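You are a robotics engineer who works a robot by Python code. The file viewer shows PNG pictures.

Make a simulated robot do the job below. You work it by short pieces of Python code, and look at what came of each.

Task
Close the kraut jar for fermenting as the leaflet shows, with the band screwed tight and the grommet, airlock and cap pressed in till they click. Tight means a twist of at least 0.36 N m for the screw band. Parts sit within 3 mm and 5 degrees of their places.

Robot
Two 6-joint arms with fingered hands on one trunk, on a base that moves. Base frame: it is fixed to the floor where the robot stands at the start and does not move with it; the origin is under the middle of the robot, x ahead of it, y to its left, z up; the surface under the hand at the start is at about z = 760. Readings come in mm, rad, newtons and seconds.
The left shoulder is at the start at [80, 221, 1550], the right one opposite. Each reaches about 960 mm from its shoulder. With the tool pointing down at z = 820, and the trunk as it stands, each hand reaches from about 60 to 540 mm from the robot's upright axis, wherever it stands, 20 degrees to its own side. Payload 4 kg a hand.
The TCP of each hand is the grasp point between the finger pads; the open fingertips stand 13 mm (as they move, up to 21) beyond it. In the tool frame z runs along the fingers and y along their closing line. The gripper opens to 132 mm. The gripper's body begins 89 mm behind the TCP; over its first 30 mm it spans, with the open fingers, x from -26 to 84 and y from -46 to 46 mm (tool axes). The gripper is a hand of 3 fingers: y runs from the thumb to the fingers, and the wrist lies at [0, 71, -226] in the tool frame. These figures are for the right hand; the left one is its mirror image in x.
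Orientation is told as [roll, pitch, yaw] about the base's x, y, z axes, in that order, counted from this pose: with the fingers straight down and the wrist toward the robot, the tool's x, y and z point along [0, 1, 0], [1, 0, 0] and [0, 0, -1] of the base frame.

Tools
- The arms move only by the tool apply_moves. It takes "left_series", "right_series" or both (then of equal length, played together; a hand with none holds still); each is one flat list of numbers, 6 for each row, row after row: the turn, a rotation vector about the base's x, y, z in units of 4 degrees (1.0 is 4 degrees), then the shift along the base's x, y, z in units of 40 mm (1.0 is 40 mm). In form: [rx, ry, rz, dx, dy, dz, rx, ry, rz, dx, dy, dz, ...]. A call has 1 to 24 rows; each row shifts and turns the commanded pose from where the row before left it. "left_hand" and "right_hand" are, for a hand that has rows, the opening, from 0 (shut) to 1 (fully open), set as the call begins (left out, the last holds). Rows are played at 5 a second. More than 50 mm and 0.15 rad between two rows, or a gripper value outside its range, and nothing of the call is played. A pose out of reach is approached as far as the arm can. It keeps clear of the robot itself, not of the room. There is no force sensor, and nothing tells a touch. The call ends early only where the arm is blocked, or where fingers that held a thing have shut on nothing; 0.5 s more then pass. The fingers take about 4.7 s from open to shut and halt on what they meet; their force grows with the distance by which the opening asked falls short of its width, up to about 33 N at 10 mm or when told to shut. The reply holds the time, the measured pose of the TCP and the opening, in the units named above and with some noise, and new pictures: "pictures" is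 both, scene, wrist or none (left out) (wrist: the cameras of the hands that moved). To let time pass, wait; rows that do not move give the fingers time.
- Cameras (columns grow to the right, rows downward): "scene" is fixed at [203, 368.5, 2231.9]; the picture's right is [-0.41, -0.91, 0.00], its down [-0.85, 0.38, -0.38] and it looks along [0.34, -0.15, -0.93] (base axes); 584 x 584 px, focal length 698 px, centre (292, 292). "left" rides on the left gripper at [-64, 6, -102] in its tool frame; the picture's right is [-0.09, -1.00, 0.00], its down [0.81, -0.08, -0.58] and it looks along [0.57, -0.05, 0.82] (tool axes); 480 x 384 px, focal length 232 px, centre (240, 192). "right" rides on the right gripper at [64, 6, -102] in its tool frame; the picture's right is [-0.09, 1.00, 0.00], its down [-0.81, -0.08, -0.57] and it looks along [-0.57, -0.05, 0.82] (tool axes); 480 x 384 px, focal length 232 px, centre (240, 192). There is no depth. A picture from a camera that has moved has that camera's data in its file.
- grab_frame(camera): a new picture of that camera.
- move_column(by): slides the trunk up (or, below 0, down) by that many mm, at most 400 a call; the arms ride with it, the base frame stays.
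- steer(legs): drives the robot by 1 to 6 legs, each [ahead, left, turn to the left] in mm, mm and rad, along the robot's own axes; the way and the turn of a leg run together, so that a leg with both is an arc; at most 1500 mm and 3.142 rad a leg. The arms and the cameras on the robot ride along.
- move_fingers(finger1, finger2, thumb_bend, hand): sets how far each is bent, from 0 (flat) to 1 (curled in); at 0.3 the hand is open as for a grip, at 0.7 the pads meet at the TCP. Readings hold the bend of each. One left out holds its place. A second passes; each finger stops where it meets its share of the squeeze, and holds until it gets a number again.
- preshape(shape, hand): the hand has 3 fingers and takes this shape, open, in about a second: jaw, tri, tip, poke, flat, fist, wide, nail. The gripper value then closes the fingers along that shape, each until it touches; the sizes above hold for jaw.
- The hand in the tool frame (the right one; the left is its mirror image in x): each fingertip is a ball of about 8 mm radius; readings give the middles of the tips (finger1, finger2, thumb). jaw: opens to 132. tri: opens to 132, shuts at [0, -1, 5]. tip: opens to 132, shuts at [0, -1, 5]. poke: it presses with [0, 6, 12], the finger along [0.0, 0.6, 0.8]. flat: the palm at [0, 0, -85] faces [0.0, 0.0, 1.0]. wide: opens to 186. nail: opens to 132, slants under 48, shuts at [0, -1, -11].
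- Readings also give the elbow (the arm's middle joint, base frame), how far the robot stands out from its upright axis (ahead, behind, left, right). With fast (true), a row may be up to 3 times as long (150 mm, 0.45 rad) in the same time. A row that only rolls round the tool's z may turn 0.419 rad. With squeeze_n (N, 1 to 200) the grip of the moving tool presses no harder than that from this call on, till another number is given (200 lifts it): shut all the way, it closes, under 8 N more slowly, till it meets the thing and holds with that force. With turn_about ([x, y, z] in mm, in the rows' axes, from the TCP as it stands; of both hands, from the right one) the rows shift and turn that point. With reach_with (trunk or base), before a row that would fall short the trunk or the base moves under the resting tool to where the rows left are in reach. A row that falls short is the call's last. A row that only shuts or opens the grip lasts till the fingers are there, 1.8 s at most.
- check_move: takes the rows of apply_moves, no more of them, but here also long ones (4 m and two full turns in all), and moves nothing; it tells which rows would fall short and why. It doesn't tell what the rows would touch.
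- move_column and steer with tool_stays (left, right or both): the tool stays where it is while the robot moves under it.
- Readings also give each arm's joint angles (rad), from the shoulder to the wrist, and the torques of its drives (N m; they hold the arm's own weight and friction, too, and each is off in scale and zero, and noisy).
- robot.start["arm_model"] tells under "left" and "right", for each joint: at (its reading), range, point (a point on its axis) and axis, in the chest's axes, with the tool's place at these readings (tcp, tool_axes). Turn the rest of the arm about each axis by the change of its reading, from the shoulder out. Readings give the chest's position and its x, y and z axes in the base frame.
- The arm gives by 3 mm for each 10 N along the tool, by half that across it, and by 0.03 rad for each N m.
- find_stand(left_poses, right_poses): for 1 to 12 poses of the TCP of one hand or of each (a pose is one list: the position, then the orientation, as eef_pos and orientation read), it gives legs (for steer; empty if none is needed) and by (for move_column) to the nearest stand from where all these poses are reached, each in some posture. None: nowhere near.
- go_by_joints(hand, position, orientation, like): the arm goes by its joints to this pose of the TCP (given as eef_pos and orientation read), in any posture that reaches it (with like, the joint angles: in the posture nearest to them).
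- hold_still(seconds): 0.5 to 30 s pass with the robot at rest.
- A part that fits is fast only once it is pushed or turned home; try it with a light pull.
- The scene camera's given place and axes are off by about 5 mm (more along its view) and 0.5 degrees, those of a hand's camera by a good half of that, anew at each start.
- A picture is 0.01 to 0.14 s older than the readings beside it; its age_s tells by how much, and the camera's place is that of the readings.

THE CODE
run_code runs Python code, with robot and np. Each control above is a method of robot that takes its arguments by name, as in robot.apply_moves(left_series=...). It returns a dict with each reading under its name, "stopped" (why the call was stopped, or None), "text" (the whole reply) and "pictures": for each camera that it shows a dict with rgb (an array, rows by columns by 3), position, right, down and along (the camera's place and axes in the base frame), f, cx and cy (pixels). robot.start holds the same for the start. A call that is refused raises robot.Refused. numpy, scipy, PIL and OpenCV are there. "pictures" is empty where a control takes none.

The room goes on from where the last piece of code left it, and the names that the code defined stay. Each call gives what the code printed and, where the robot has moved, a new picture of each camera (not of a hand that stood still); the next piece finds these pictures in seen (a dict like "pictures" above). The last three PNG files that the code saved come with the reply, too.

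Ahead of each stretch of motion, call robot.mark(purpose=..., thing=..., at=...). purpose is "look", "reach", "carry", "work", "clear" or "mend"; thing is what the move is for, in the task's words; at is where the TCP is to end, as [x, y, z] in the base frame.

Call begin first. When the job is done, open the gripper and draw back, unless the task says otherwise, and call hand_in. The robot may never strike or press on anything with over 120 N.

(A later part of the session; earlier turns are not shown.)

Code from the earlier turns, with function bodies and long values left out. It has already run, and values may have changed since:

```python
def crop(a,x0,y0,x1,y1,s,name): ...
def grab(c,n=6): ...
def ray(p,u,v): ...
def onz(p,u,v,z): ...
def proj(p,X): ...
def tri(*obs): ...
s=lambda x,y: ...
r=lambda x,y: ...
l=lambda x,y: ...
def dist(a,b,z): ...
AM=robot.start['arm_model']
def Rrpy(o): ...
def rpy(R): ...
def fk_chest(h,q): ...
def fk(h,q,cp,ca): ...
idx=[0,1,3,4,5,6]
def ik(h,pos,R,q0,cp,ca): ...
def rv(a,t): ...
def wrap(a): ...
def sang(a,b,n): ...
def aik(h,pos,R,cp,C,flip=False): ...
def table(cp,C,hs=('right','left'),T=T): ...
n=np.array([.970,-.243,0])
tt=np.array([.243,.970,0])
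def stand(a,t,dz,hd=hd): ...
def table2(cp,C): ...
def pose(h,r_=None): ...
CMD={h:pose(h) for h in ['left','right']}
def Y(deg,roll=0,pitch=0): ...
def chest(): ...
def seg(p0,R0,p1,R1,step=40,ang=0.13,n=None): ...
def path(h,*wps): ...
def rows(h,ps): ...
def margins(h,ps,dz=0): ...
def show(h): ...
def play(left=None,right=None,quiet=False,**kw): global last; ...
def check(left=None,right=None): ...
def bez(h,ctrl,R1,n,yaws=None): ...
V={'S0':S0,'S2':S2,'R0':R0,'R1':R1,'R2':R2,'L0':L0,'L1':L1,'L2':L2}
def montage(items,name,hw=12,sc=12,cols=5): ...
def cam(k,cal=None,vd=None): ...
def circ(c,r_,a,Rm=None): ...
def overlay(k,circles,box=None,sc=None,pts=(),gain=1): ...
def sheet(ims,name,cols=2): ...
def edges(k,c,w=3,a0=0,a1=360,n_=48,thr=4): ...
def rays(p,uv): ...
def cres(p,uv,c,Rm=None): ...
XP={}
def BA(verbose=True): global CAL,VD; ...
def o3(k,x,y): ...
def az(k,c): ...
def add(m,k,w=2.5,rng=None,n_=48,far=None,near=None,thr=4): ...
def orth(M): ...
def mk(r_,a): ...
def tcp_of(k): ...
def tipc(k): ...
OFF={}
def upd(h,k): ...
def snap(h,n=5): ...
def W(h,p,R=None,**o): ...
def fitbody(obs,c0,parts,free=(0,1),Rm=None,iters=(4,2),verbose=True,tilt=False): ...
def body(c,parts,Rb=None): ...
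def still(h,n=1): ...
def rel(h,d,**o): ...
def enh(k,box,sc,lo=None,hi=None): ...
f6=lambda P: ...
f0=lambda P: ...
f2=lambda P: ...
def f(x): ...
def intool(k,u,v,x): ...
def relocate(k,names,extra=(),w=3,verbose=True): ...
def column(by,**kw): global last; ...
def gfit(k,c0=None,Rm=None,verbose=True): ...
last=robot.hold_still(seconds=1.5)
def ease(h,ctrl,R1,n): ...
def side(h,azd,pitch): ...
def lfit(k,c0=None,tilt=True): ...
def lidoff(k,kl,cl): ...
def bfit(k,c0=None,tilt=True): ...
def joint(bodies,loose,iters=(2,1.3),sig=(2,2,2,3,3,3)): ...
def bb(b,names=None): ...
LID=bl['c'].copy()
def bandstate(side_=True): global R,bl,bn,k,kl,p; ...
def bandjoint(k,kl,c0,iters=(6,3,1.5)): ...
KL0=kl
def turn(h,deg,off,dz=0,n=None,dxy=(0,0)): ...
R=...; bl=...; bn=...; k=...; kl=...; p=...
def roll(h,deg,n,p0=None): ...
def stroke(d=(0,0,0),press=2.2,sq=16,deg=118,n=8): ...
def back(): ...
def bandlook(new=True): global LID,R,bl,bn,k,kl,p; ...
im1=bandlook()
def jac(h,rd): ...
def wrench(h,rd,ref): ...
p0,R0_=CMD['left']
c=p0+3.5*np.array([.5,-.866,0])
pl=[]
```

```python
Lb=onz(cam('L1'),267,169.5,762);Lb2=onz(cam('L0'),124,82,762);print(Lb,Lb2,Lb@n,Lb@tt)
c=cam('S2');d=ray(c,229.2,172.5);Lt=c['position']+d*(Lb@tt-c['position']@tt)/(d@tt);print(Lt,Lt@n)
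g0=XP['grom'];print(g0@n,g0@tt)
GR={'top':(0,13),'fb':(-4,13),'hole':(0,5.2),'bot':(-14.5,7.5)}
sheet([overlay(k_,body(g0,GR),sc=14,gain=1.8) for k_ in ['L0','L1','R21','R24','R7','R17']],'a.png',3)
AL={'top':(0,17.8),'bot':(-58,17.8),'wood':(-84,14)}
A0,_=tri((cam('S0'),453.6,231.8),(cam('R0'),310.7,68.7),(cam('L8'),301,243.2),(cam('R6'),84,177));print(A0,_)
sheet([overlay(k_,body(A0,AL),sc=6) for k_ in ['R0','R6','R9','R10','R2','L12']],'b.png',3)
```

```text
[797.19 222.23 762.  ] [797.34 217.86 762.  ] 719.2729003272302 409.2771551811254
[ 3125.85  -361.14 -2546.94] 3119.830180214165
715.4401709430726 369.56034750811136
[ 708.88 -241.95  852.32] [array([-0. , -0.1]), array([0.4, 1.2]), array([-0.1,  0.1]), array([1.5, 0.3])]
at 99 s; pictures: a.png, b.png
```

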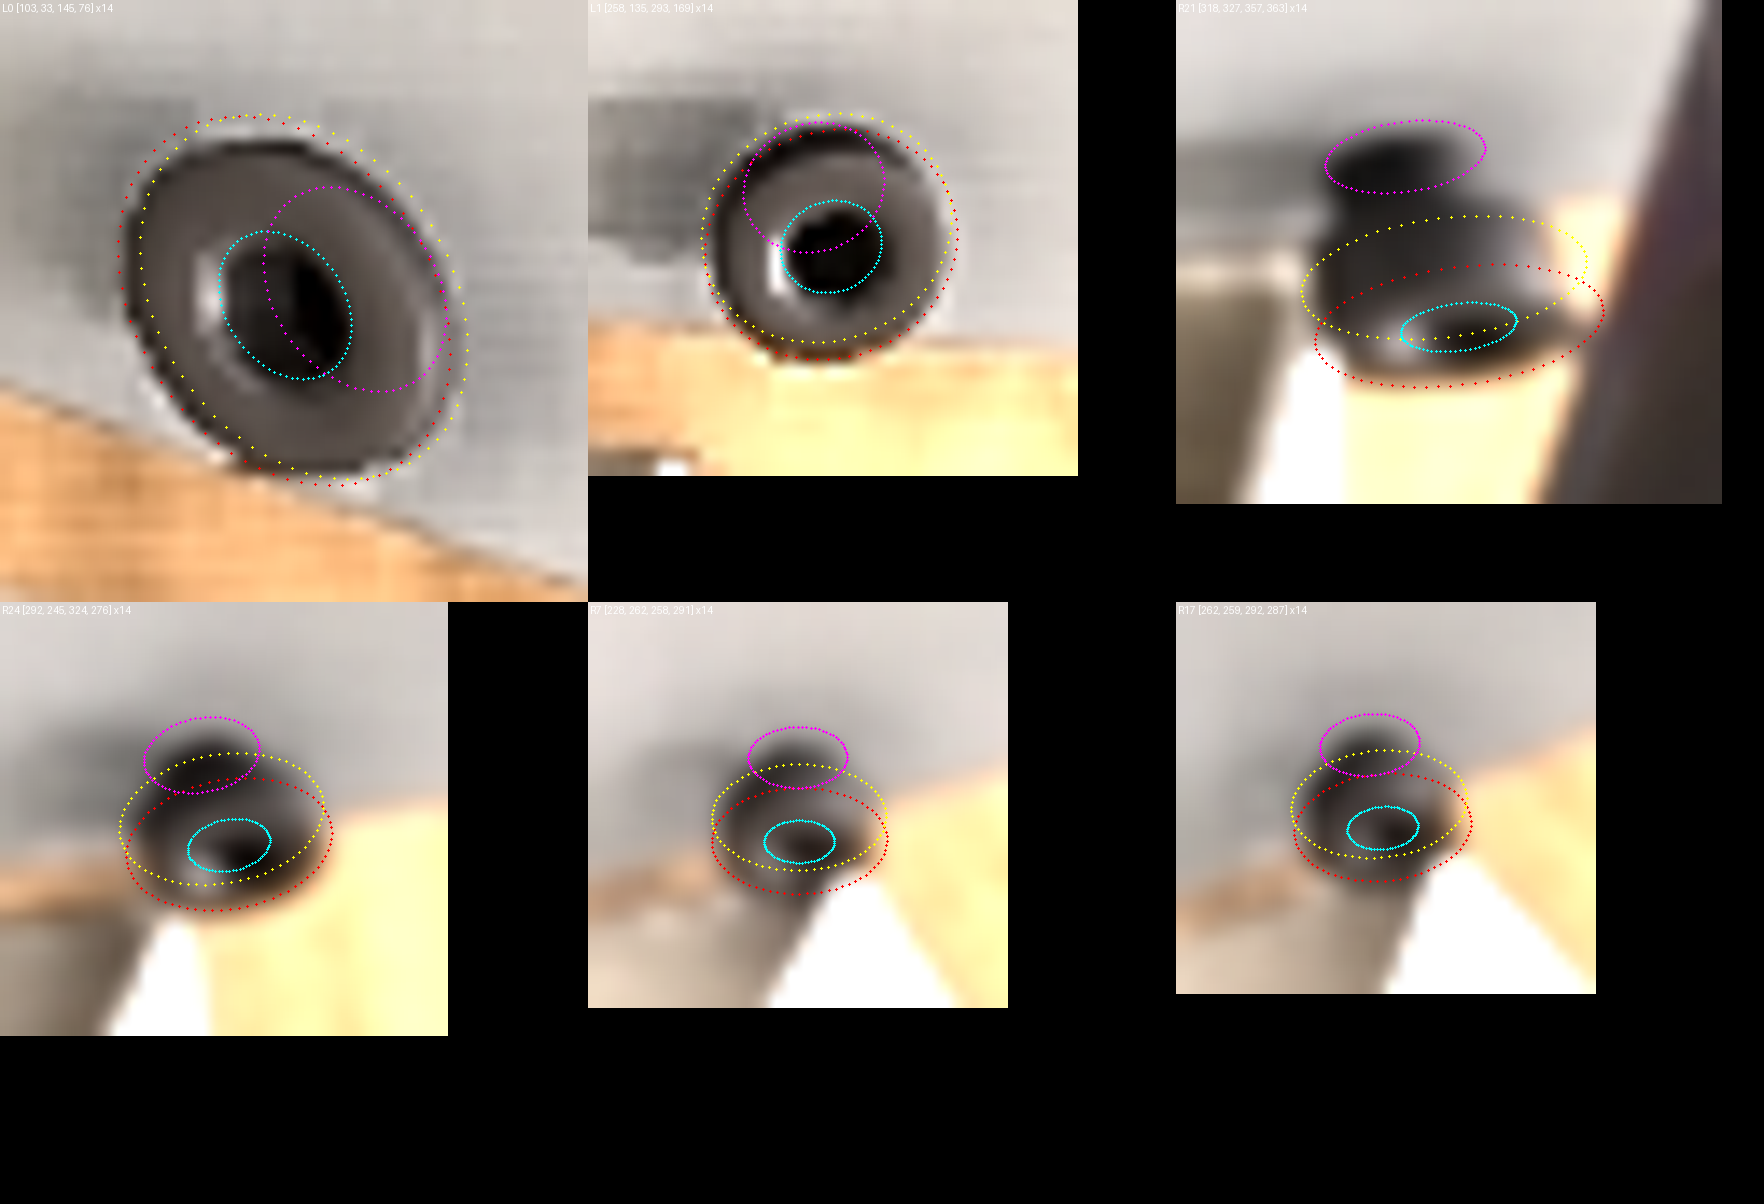

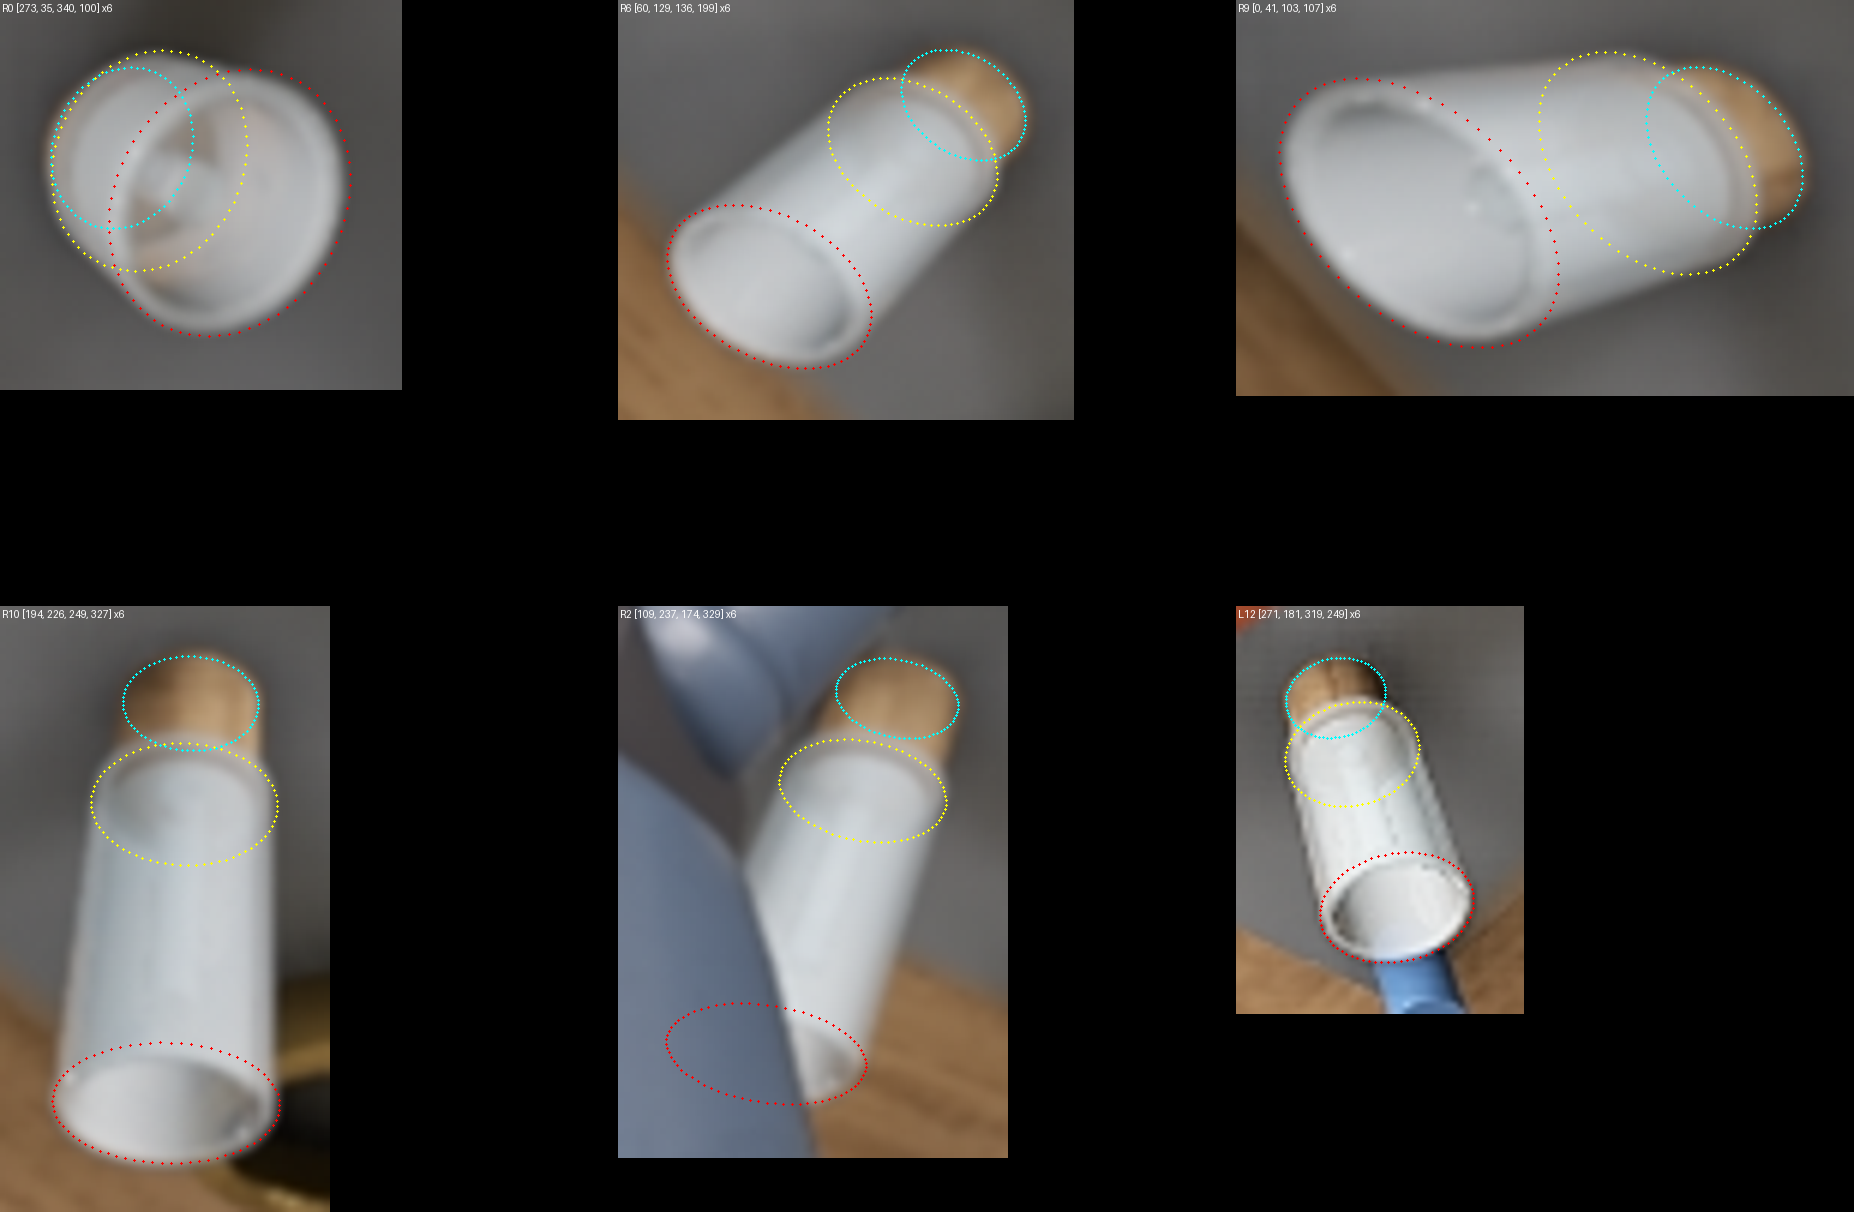

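```python
robot.mark(purpose='clear',thing='screw band',at=[578,-112,990])
cl_=CMD['left'][0];cr_=CMD['right'][0]
pl=still('left',3)+path('left',(cl_+[-52,74,35],None,dict(n=4)))
pr=still('right',2)+path('right',(cr_+[0,-3,50],rv([0,0,1],np.radians(40))@CMD['right'][1],dict(n=5)))
print(margins('left',pl),margins('right',pr))
t_=robot.check_move(left_series=rows('left',pl),right_series=rows('right',pr));print(t_['text'])
assert 'every row is in reach' in t_['text']
play(left=pl,right=pr,left_hand=0.85,right_hand=0.78)
k=snap('right');kl=snap('left')
Rl=Y(-95);Rr=Y(155)
e=W('left',[782,181,985],Rl);pl=ease('left',[[540,60,930],[680,190,990],e[0]],e[1],14)
e=W('right',[570,-300,985],Rr);pr=ease('right',[e[0]],e[1],8)
pr+=[pr[-1]]*6
print(margins('left',pl),margins('right',pr),margins('right',pr[-1:],-165));print(np.array([aik('left',*x,*chest())[0] for x in pl]));check(left=pl,right=pr)
```

```text
[0.28 0.28 0.28 0.48 0.62 0.73 0.83] [0.05 0.05 0.09 0.13 0.18 0.24 0.3 ]
every row is in reach
left fingertips at the last pose, as now bent (base frame): [[484.0, -62.0, 840.0], [491.0, -72.0, 861.0], [568.0, -5.0, 852.0]]
right fingertips at the last pose, as now bent (base frame): [[555.0, -68.0, 985.0], [578.0, -62.0, 985.0], [591.0, -161.0, 986.0]]
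left t 101.9 pos [524.5 -34.2 852.9] err [-5.99  0.4   2.9 ] rot err deg [-0.26  0.12 -0.17] yaw -143.3 w 112.9 stopped None chest z 1579.0
   tips [[-12.2, 64.7, 5.3], [12.0, 64.3, 5.4], [-0.3, -65.1, 5.4]] bend [0.36, 0.36, 0.36] q [-0.878, -0.274, 0.0, 1.164, -1.621, -0.862, 0.222] tau [1.74, 3.19, 0.34, 4.52, -0.48, -0.24, 0.01]
right t 101.9 pos [ 579.2 -112.2  990.8] err [-6.6  6.2  2. ] rot err deg [-0.22  0.06 -0.02] yaw 104.2 w 101.1 stopped None chest z 1579.0
   tips [[12.3, 58.5, 4.6], [-12.2, 58.5, 4.7], [0.5, -60.8, 3.8]] bend [0.39, 0.39, 0.4] q [-0.597, 0.099, 0.0, 1.599, -0.712, -1.733, -1.573] tau [1.66, 11.2, -0.06, 5.8, -0.61, 0.0, 0.33]
R37 est [ 579.13 -113.07  991.11] rpy [ -0.11   0.42 104.21] off [-6.67  5.33  2.31] cam-tcp [-0.13 -1.73  0.63]
L31 est [523.91 -33.59 851.92] rpy [  60.12   -0.01 -143.37] off [-6.58  1.01  1.92] cam-tcp [-1.17  1.22 -1.97]
[0.85 0.8  0.76 0.73 0.73 0.77 0.74 0.76 0.64 0.53 0.45 0.39 0.36 0.34] [0.37 0.46 0.58 0.71 0.65 0.43 0.23 0.07 0.07 0.07 0.07 0.07 0.07 0.07] [0.01]
[[-0.82 -0.3   0.    1.26 -1.51 -0.83  0.07]
 [-0.78 -0.35  0.    1.39 -1.37 -0.83 -0.11]
 [-0.7  -0.39  0.    1.51 -1.22 -0.83 -0.31]
 [-0.59 -0.42  0.    1.63 -1.05 -0.85 -0.54]
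 [-0.46 -0.42  0.    1.73 -0.89 -0.9  -0.79]
 [-0.34 -0.39  0.    1.79 -0.76 -0.99 -1.01]
 [-0.24 -0.32  0.    1.82 -0.67 -1.11 -1.19]
 [-0.15 -0.22  0.    1.81 -0.63 -1.24 -1.32]
 [-0.09 -0.11  0.    1.75 -0.62 -1.37 -1.4 ]
 [-0.06  0.01  0.    1.66 -0.63 -1.48 -1.45]
 [-0.03  0.13  0.    1.54 -0.65 -1.56 -1.47]
 [-0.02  0.23  0.    1.41 -0.67 -1.61 -1.47]
 [-0.01  0.33  0.    1.27 -0.68 -1.65 -1.45]
 [-0.01  0.42  0.    1.13 -0.69 -1.67 -1.42]]
every row is in reach
left fingertips at the last pose, as now bent (base frame): [[766.0, 118.0, 981.0], [790.0, 116.0, 981.0], [789.0, 246.0, 981.0]]
right fingertips at the last pose, as now bent (base frame): [[511.0, -286.0, 980.0], [521.0, -264.0, 980.0], [625.0, -326.0, 980.0]]
at 102 s; pictures: scene, right, left
```

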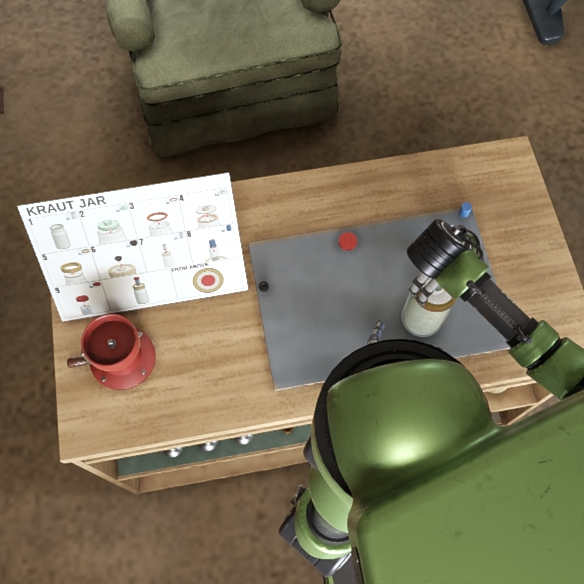

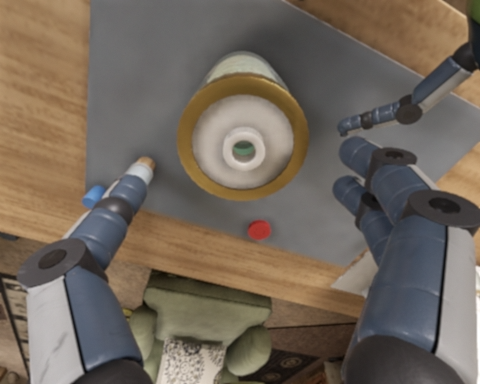

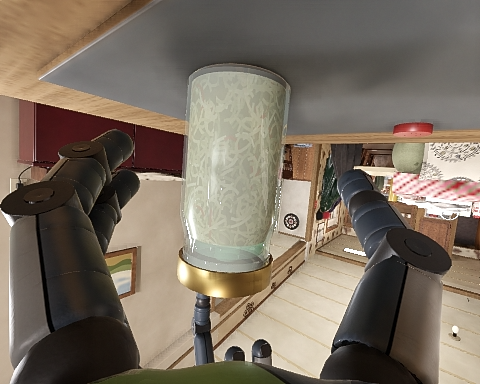

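```python
Rr=Y(150);e=W('right',[560,-290,985],Rr);pr=ease('right',[e[0]],e[1],8)
print(margins('right',pr[-1:],-165))
robot.mark(purpose='reach',thing='grommet',at=[784,185,784])
play(left=pl,right=pr,left_hand=0.3,right_hand=0.42)
assert not last['stopped']
column(-165,tool_stays='right')
k=snap('left');kr=snap('right');ks=snap('scene')
GR={'top':(-.3,12),'fb':(-5.7,12),'hole':(-.3,5.3),'bot':(-14,7)}
cg=fitbody([(k,'top','far',100),(k,'fb','near',50),('L0','top','far',100),('L0','fb','near',50),('L1','top','far',100),('L1','fb','near',50),('R24','top','far',70),('R21','top','far',60)],g0,GR,free=(0,1,2))
cg2=fitbody([(k,'top','far',100),(k,'fb','near',50)],cg,GR)
sheet([overlay(k,body(cg2,GR),sc=12,gain=1.8),overlay(k,body(cg2,GR)+tipc(k),sc=5)],'a.png')
```

```text
[0.11]
left t 105.8 pos [782.2 179.9 985.3] err [-6.38 -0.09  2.22] rot err deg [-0.02 -0.1  -0.13] yaw -94.9 w 39.5 stopped None chest z 1578.5
   tips [[-11.9, 28.4, 5.5], [11.5, 28.3, 5.1], [0.7, -29.2, 4.3]] bend [0.58, 0.58, 0.58] q [-0.016, 0.38, 0.0, 1.203, -0.695, -1.688, -1.44] tau [1.69, 16.56, 0.4, 6.72, -0.39, 0.14, -0.22]
right t 105.8 pos [ 560.8 -290.9  984.1] err [-5.87  4.43  1.41] rot err deg [0.06 0.04 0.02] yaw 150.0 w 55.7 stopped None chest z 1578.5
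   tips [[12.2, 34.5, 4.9], [-11.8, 35.3, 4.6], [-0.1, -37.0, 3.1]] bend [0.53, 0.53, 0.53] q [-0.038, -0.117, 0.0, 1.824, -0.229, -1.045, -2.773] tau [0.63, 8.29, 0.4, 6.35, -0.23, 0.61, 0.31]
column None [145.4, 45.5, 1414.3] [-668.0, 172.0]
left [   0.2   -1.5 -164.5]
right [ 0.  -0.4  0.2]
L32 est [782.58 178.84 820.56] rpy [  0.25   0.16 -94.87] off [-6.   -1.14  2.47] cam-tcp [ 0.37  0.89 -0.49]
R38 est [ 560.68 -291.8   985.06] rpy [ -0.31  -0.17 149.96] off [-5.99  3.54  2.37] cam-tcp [-0.25 -0.99  1.51]
fit [784.24 185.27 783.12] axis [0. 0.] [('L32', 'top', 33, -0.55, 0.55), ('L32', 'fb', 16, -0.29, 0.29), ('L0', 'top', 33, -0.02, 0.08), ('L0', 'fb', 11, -0.31, 0.31), ('L1', 'top', 33, -0.19, 0.19), ('L1', 'fb', 16, -0.11, 0.11), ('R24', 'top', 23, -0.21, 0.21), ('R21', 'top', 20, 0.68, 0.77)]
fit [784.6  185.27 783.12] axis [0. 0.] [('L32', 'top', 33, -0.2, 0.2), ('L32', 'fb', 16, -0.7, 0.7)]
at 109 s; pictures: scene, right, left, a.png
```

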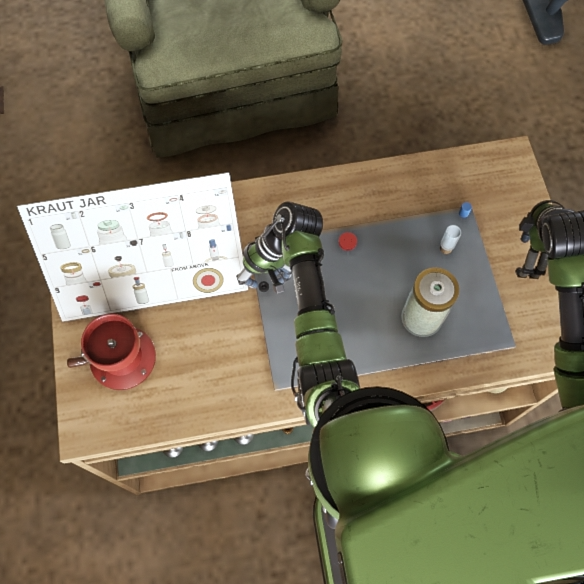

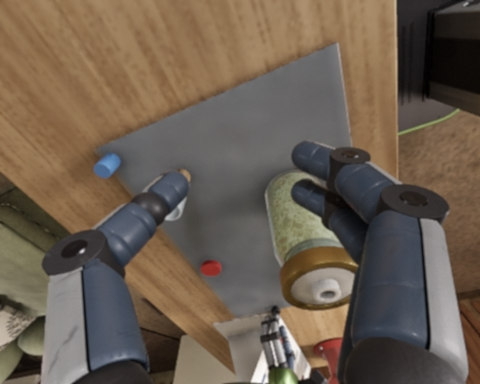

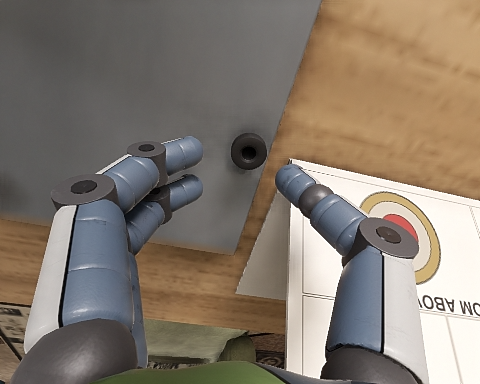

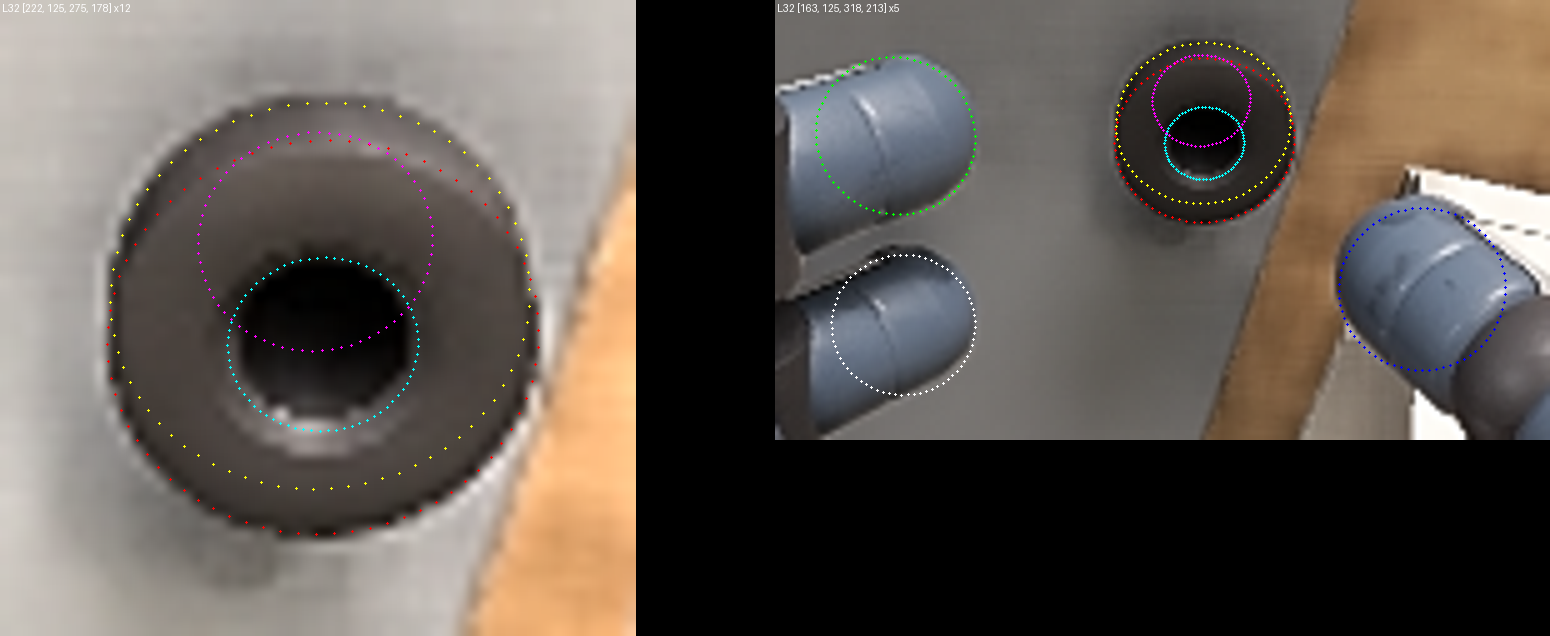

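```python
p,R=tcp_of(k);OFF['left']=p-CMD['left'][0]
g=np.r_[cg2[:2],786.5]-Rl@[-.4,1.8,0]
play(left=path('left',W('left',g+[0,0,14],None,n=2),W('left',g,None,n=3)),left_hand=0.25)
k=snap('left');p,R=tcp_of(k)
GR={'top':(-.3,12.05),'fb':(-6,12.05),'hole':(-.5,5.3),'bot':(-14.5,7)}
def grfit(k,c0,free=(0,1,2)):
    c=fitbody([(k,'top','far',35),(k,'fb','near',50),(k,'hole','near',70)],c0,GR,free=free,iters=(4,2,1.5));p,R=tcp_of(k);print('in tool',R.T@(c-p));return c
cg3=fitbody([(k,'top','far',100),(k,'fb','near',50)],cg2,GR);print(R.T@(cg3-p));cg4=fitbody([(k,'top','far',100),(k,'fb','near',50)],cg2,GR,free=(0,1,2));print(R.T@(cg4-p));grfit(k,cg3)
sheet([overlay(k,body(cg3,GR)+tipc(k),sc=8,gain=1.5)],'a.png')
```

```text
left t 110.2 pos [785.  187.8 786.7] err [-5.97  0.08  2.43] rot err deg [-0.08 -0.1  -0.13] yaw -94.9 w 32.8 stopped None chest z 1414.4
   tips [[-11.8, 23.9, 4.6], [11.8, 23.5, 5.5], [0.0, -25.1, 3.3]] bend [0.6, 0.6, 0.6] q [0.002, 0.401, 0.0, 1.073, -0.691, -1.593, -1.384] tau [1.77, 17.92, 0.47, 6.15, -0.39, 0.23, -0.13]
L33 est [785.63 187.34 786.28] rpy [  0.27   0.14 -94.92] off [-5.35 -0.38  2.01] cam-tcp [ 1.25 -0.92 -0.83]
fit [784.12 184.36 783.12] axis [0. 0.] [('L33', 'top', 33, -0.2, 0.22), ('L33', 'fb', 16, -0.28, 0.28)]
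[-1.92  2.7   2.74]
fit [783.5  184.4  784.16] axis [0. 0.] [('L33', 'top', 33, 0.05, 0.23), ('L33', 'fb', 16, -0.09, 0.11)]
[-2.53  2.71  1.69]
fit [783.29 184.28 784.8 ] axis [0. 0.] [('L33', 'top', 11, 0.13, 0.14), ('L33', 'fb', 16, -0.23, 0.23), ('L33', 'hole', 23, 0.35, 0.41)]
in tool [-2.74  2.84  1.04]
at 110 s; pictures: scene, left, a.png
```

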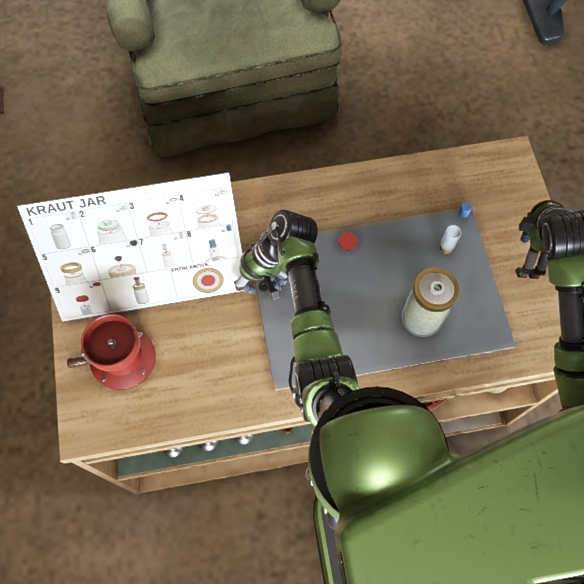

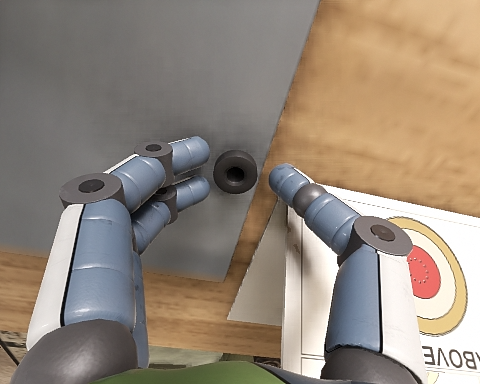

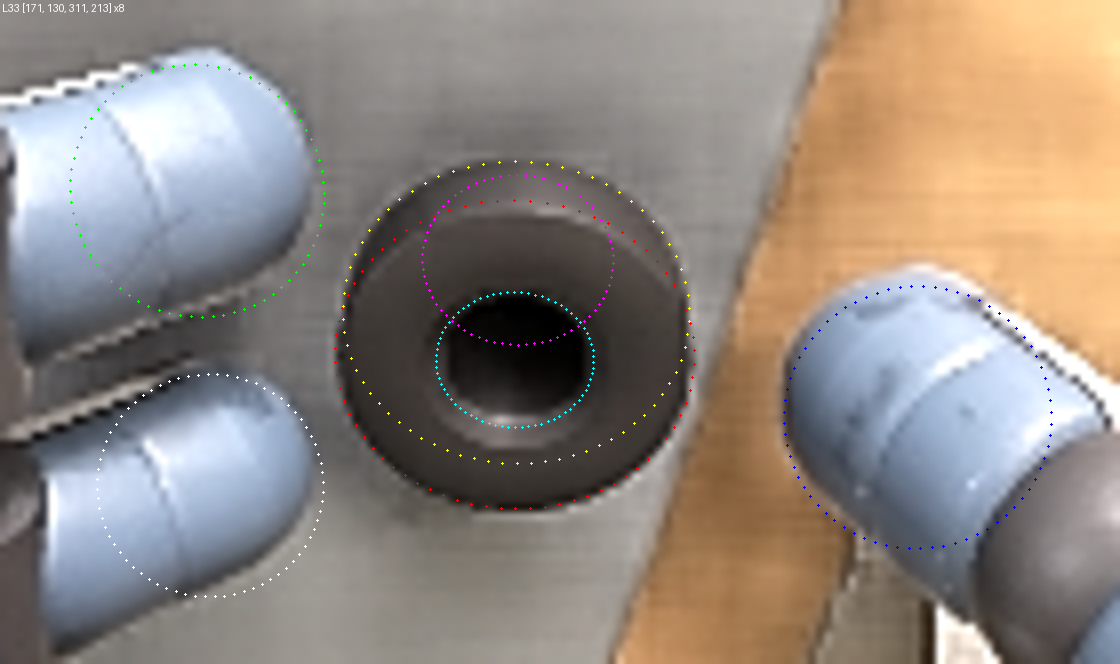

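```python
play(left=rel('left',Rl@[-1.2,.8,-1.3],n=1)*5,left_hand=0,squeeze_n=14)
k=snap('left');cg=grfit(k,cg3)
sheet([overlay(k,body(cg,GR)+tipc(k),sc=8,gain=1.5)],'a.png')
Rj=Y(-165);e=W('left',[578,-110,975],Rj);pl=ease('left',[CMD['left'][0]+[-10,-15,140],[700,40,1010],[590,-100,1000],e[0]],e[1],15);print(margins('left',pl));check(left=pl)
```

```text
left t 111.8 pos [784.1 185.1 787.9] err [-5.61 -1.93  2.33] rot err deg [-0.08 -0.1  -0.13] yaw -94.9 w 17.6 stopped None chest z 1414.4
   tips [[-12.4, 13.9, 4.8], [11.9, 14.9, 5.4], [0.0, -17.6, 3.4]] bend [0.66, 0.66, 0.64] q [-0.002, 0.396, 0.0, 1.084, -0.691, -1.599, -1.384] tau [1.51, 17.21, 0.4, 6.54, -0.38, 0.16, -0.18]
L34 est [783.5  185.67 787.97] rpy [  0.26   0.16 -94.89] off [-6.2  -1.36  2.4 ] cam-tcp [-1.19  1.14  0.14]
fit [780.8  184.11 787.28] axis [0. 0.] [('L34', 'top', 10, 0.22, 0.35), ('L34', 'fb', 14, -0.2, 0.45), ('L34', 'hole', 23, 0.19, 0.29)]
in tool [-1.92  2.3   0.74]
[0.39 0.35 0.31 0.26 0.21 0.17 0.13 0.1  0.08 0.09 0.1  0.13 0.16 0.19 0.23]
every row is in reach
left fingertips at the last pose, as now bent (base frame): [[561.0, -101.0, 969.0], [566.0, -125.0, 969.0], [594.0, -105.0, 971.0]]
at 112 s; pictures: scene, left, a.png
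```

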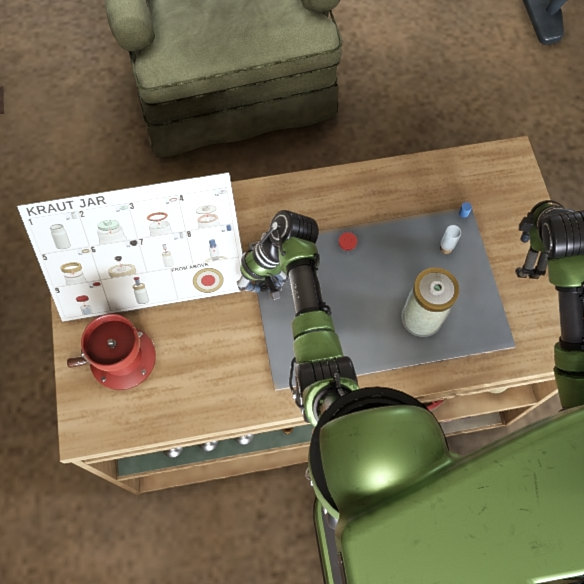

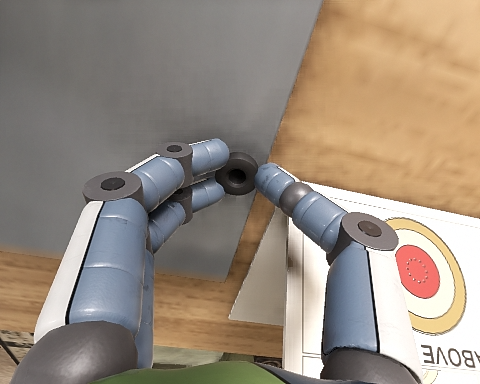

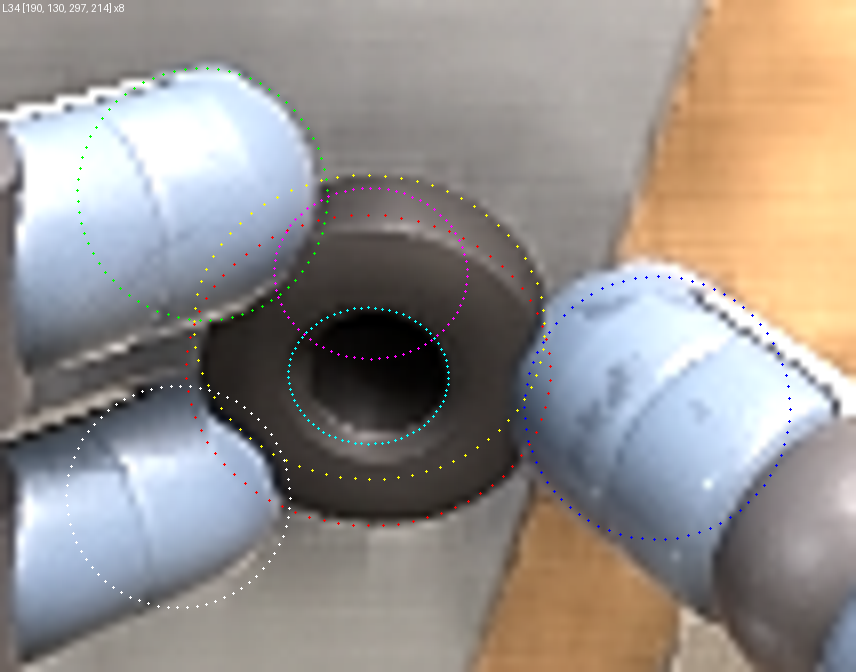

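```python
p,R=tcp_of(k);cg=fitbody([(k,'top','far',30),(k,'fb',-35,35)],p+R@[0,2,4.7],GR);hg=R.T@(cg-p);print(hg)
robot.mark(purpose='carry',thing='grommet',at=[579,-110,961])
e=W('left',np.array([577.8,-110,974])-Rj@hg,Rj);pl=ease('left',[CMD['left'][0]+[-10,-15,140],[700,40,1010],[590,-100,1003],e[0]],e[1],15)
play(left=pl)
k=snap('left');kr=snap('right');p,R=relocate(k,['cap','float'])
JP={'in':(3.7,34.2),'top':(3.2,44.9),'bot':(-15.9,44.9),'inb':(1,34.2),'hole':(10,7.85),'bossT':(10.3,14.2),'bossB':(1,14.2)}
jb=dict(c=[577.8,-110,940],parts=JP,obs=[(k,'top','far',25),(k,'in','near',70),(k,'top',70,20),(k,'bossB','near',50),(kr,'top','far',40),(kr,'top',-110,30),(kr,'in','near',50),(kr,'hole','near',180)])
joint([jb],[kr],iters=(4,2,1.5))
cg=fitbody([(k,'top','far',30),(k,'fb',-35,35)],p+R@hg,GR);print(R.T@(cg-p))
sheet([overlay(k,bb(jb)+body(cg,GR),sc=6,gain=1.2),overlay(kr,bb(jb)+body(cg,GR),sc=9,gain=1.2)],'a.png')
```

```text
fit [783.41 185.21 783.33] axis [0. 0.] [('L34', 'top', 10, -0.14, 0.14), ('L34', 'fb', 11, -0.24, 0.36)]
[0.57 0.99 4.71]
left t 116.1 pos [ 578.8 -109.6  977.9] err [-6.01 -1.76  1.59] rot err deg [-0.13  0.22 -0.2 ] yaw -165.1 w 16.9 stopped None chest z 1416.0
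   tips [[-12.4, 13.9, 4.8], [11.9, 14.2, 4.0], [0.0, -17.6, 3.4]] bend [0.67, 0.66, 0.64] q [-0.756, 0.236, 0.0, 1.881, -0.677, -1.805, -2.149] tau [1.46, 13.75, 0.5, 6.52, -0.38, 0.48, -0.2]
L35 est [ 578.8  -109.15  978.25] rpy [  -0.01   -0.3  -165.  ] off [-6.01 -1.31  1.94] cam-tcp [0.01 0.9  0.7 ]
R39 est [ 560.35 -291.81  984.87] rpy [ -0.4   -0.19 149.97] off [-6.31  3.53  2.18] cam-tcp [ 0.1  -1.81  1.54]
reloc L35 [-0.85  0.22  1.55 -1.19 -1.88 -1.16] tcp [ 578.2  -110.2   977.54] [   0.11   -0.38 -164.94] reading [0.6  0.6  0.36] [0.09, 0.15]
[ 577.71 -110.28  942.05] axis [ 0. -0.]
[('L35', 'top', 8, -0.05, 0.2), ('L35', 'in', 23, 0.02, 0.2), ('L35', 'top', 3, 0.64, 0.64), ('L35', 'bossB', 15, -0.29, 0.38), ('R39', 'top', 7, 0.3, 0.39), ('R39', 'in', 9, -0.91, 0.91), ('R39', 'hole', 57, 0.03, 0.22)]
fit [ 577.39 -110.78  972.85] axis [0. 0.] [('L35', 'top', 9, -0.19, 0.19), ('L35', 'fb', 11, -0.17, 0.25)]
[0.35 0.91 4.7 ]
at 116 s; pictures: scene, left, a.png
```

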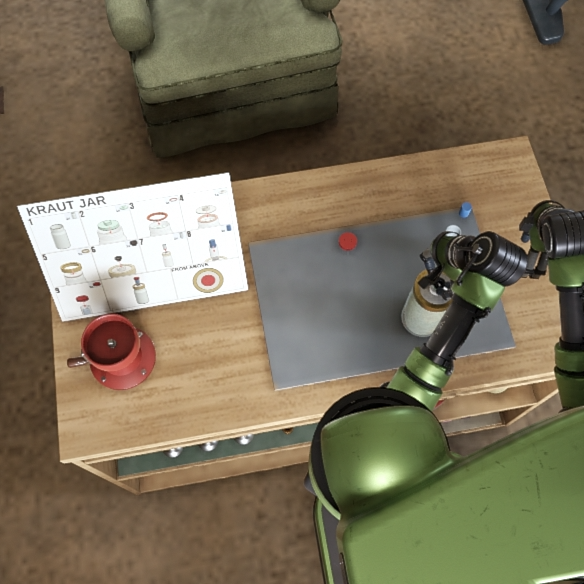

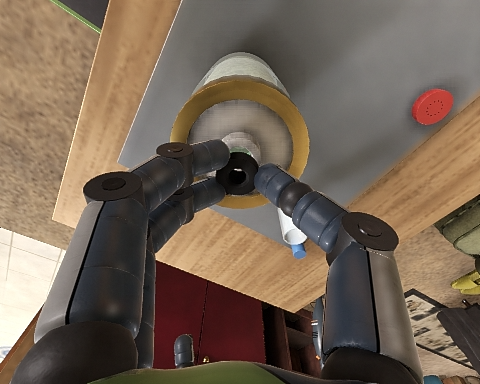

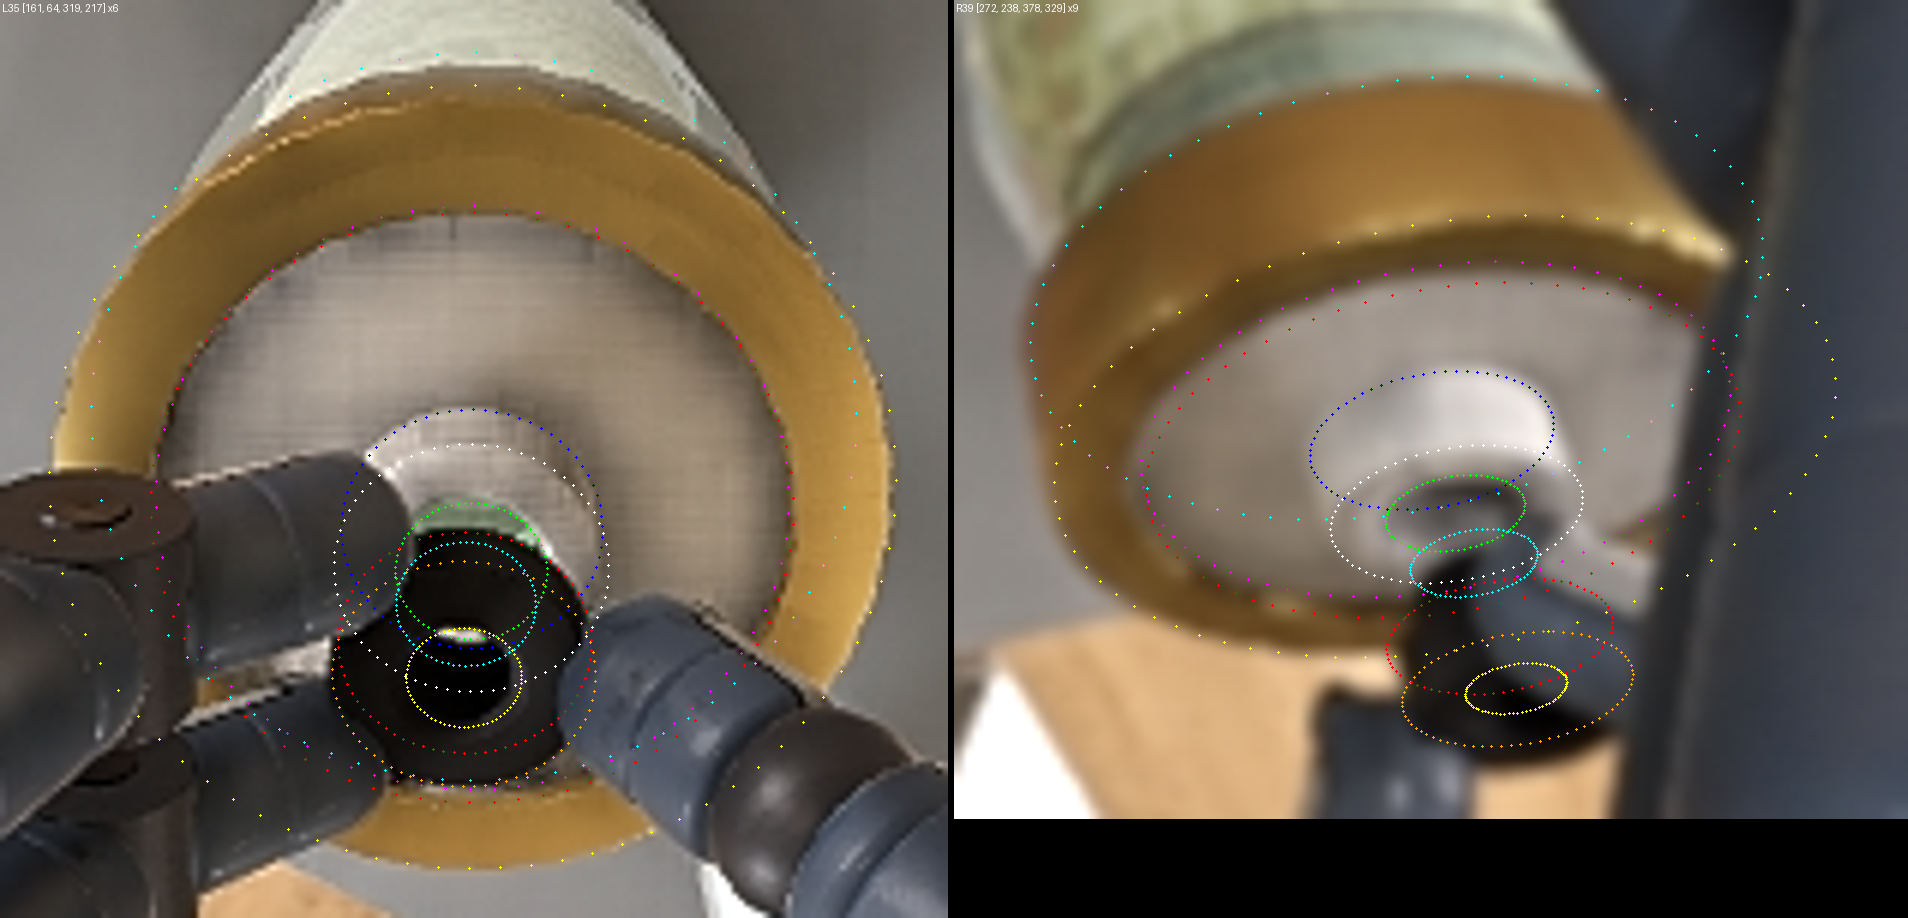

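```python
def gromfit(k,kr,cg,iters=(3,2,1.3)):
    global jb,gb_
    jb=dict(c=jb['c'],parts=JP,obs=[(k,'hole','near',50),(k,'bossB','near',50),(k,'bossT',65,25),(kr,'hole','near',100),(kr,'bossB','near',60),(kr,'bossT',115,20)])
    gb_=dict(c=cg,parts=GR,obs=[(k,'top','far',30),(k,'fb',-35,35),(kr,'top','far',45),(kr,'top',115,20),(kr,'fb',85,15)])
    joint([jb,gb_],[],iters=iters);p,R=tcp_of(k);print('hole-grommet',jb['c']+[0,0,10.3]-gb_['c'],'in tool',R.T@(gb_['c']-p))
    cs=bb(jb,['hole','bossT','bossB'])+bb(gb_,['top','fb','bot'])
    sheet([overlay(k,cs,sc=10,gain=1.3),overlay(kr,cs,sc=14,gain=1.3)],'a.png')
jb['c']=np.array([577.8,-110.6,941.]);gromfit(k,kr,cg+[0,.8,1.5])
sheet([enh(k,[205,120,275,200],10),enh(kr,[300,270,360,330],14)],'b.png')
```

```text
[ 577.63 -110.2   941.91] axis [0. 0.]
[ 576.68 -109.67  974.75] axis [-0. -0.]
[('L35', 'hole', 11, -0.05, 0.45), ('L35', 'bossB', 15, -0.05, 0.26), ('R39', 'hole', 33, 0.12, 0.2), ('R39', 'bossB', 16, -0.11, 0.16), ('R39', 'bossT', 7, 0.58, 0.58), ('L35', 'top', 9, -0.01, 0.1), ('L35', 'fb', 11, 0.1, 0.2), ('R39', 'top', 15, -0.32, 0.43), ('R39', 'top', 8, 0.7, 0.7), ('R39', 'fb', 8, -0.29, 0.29)]
hole-grommet [  0.95  -0.53 -22.55] in tool [-0.91  1.32  2.8 ]
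at 116 s; pictures: a.png, b.png
```

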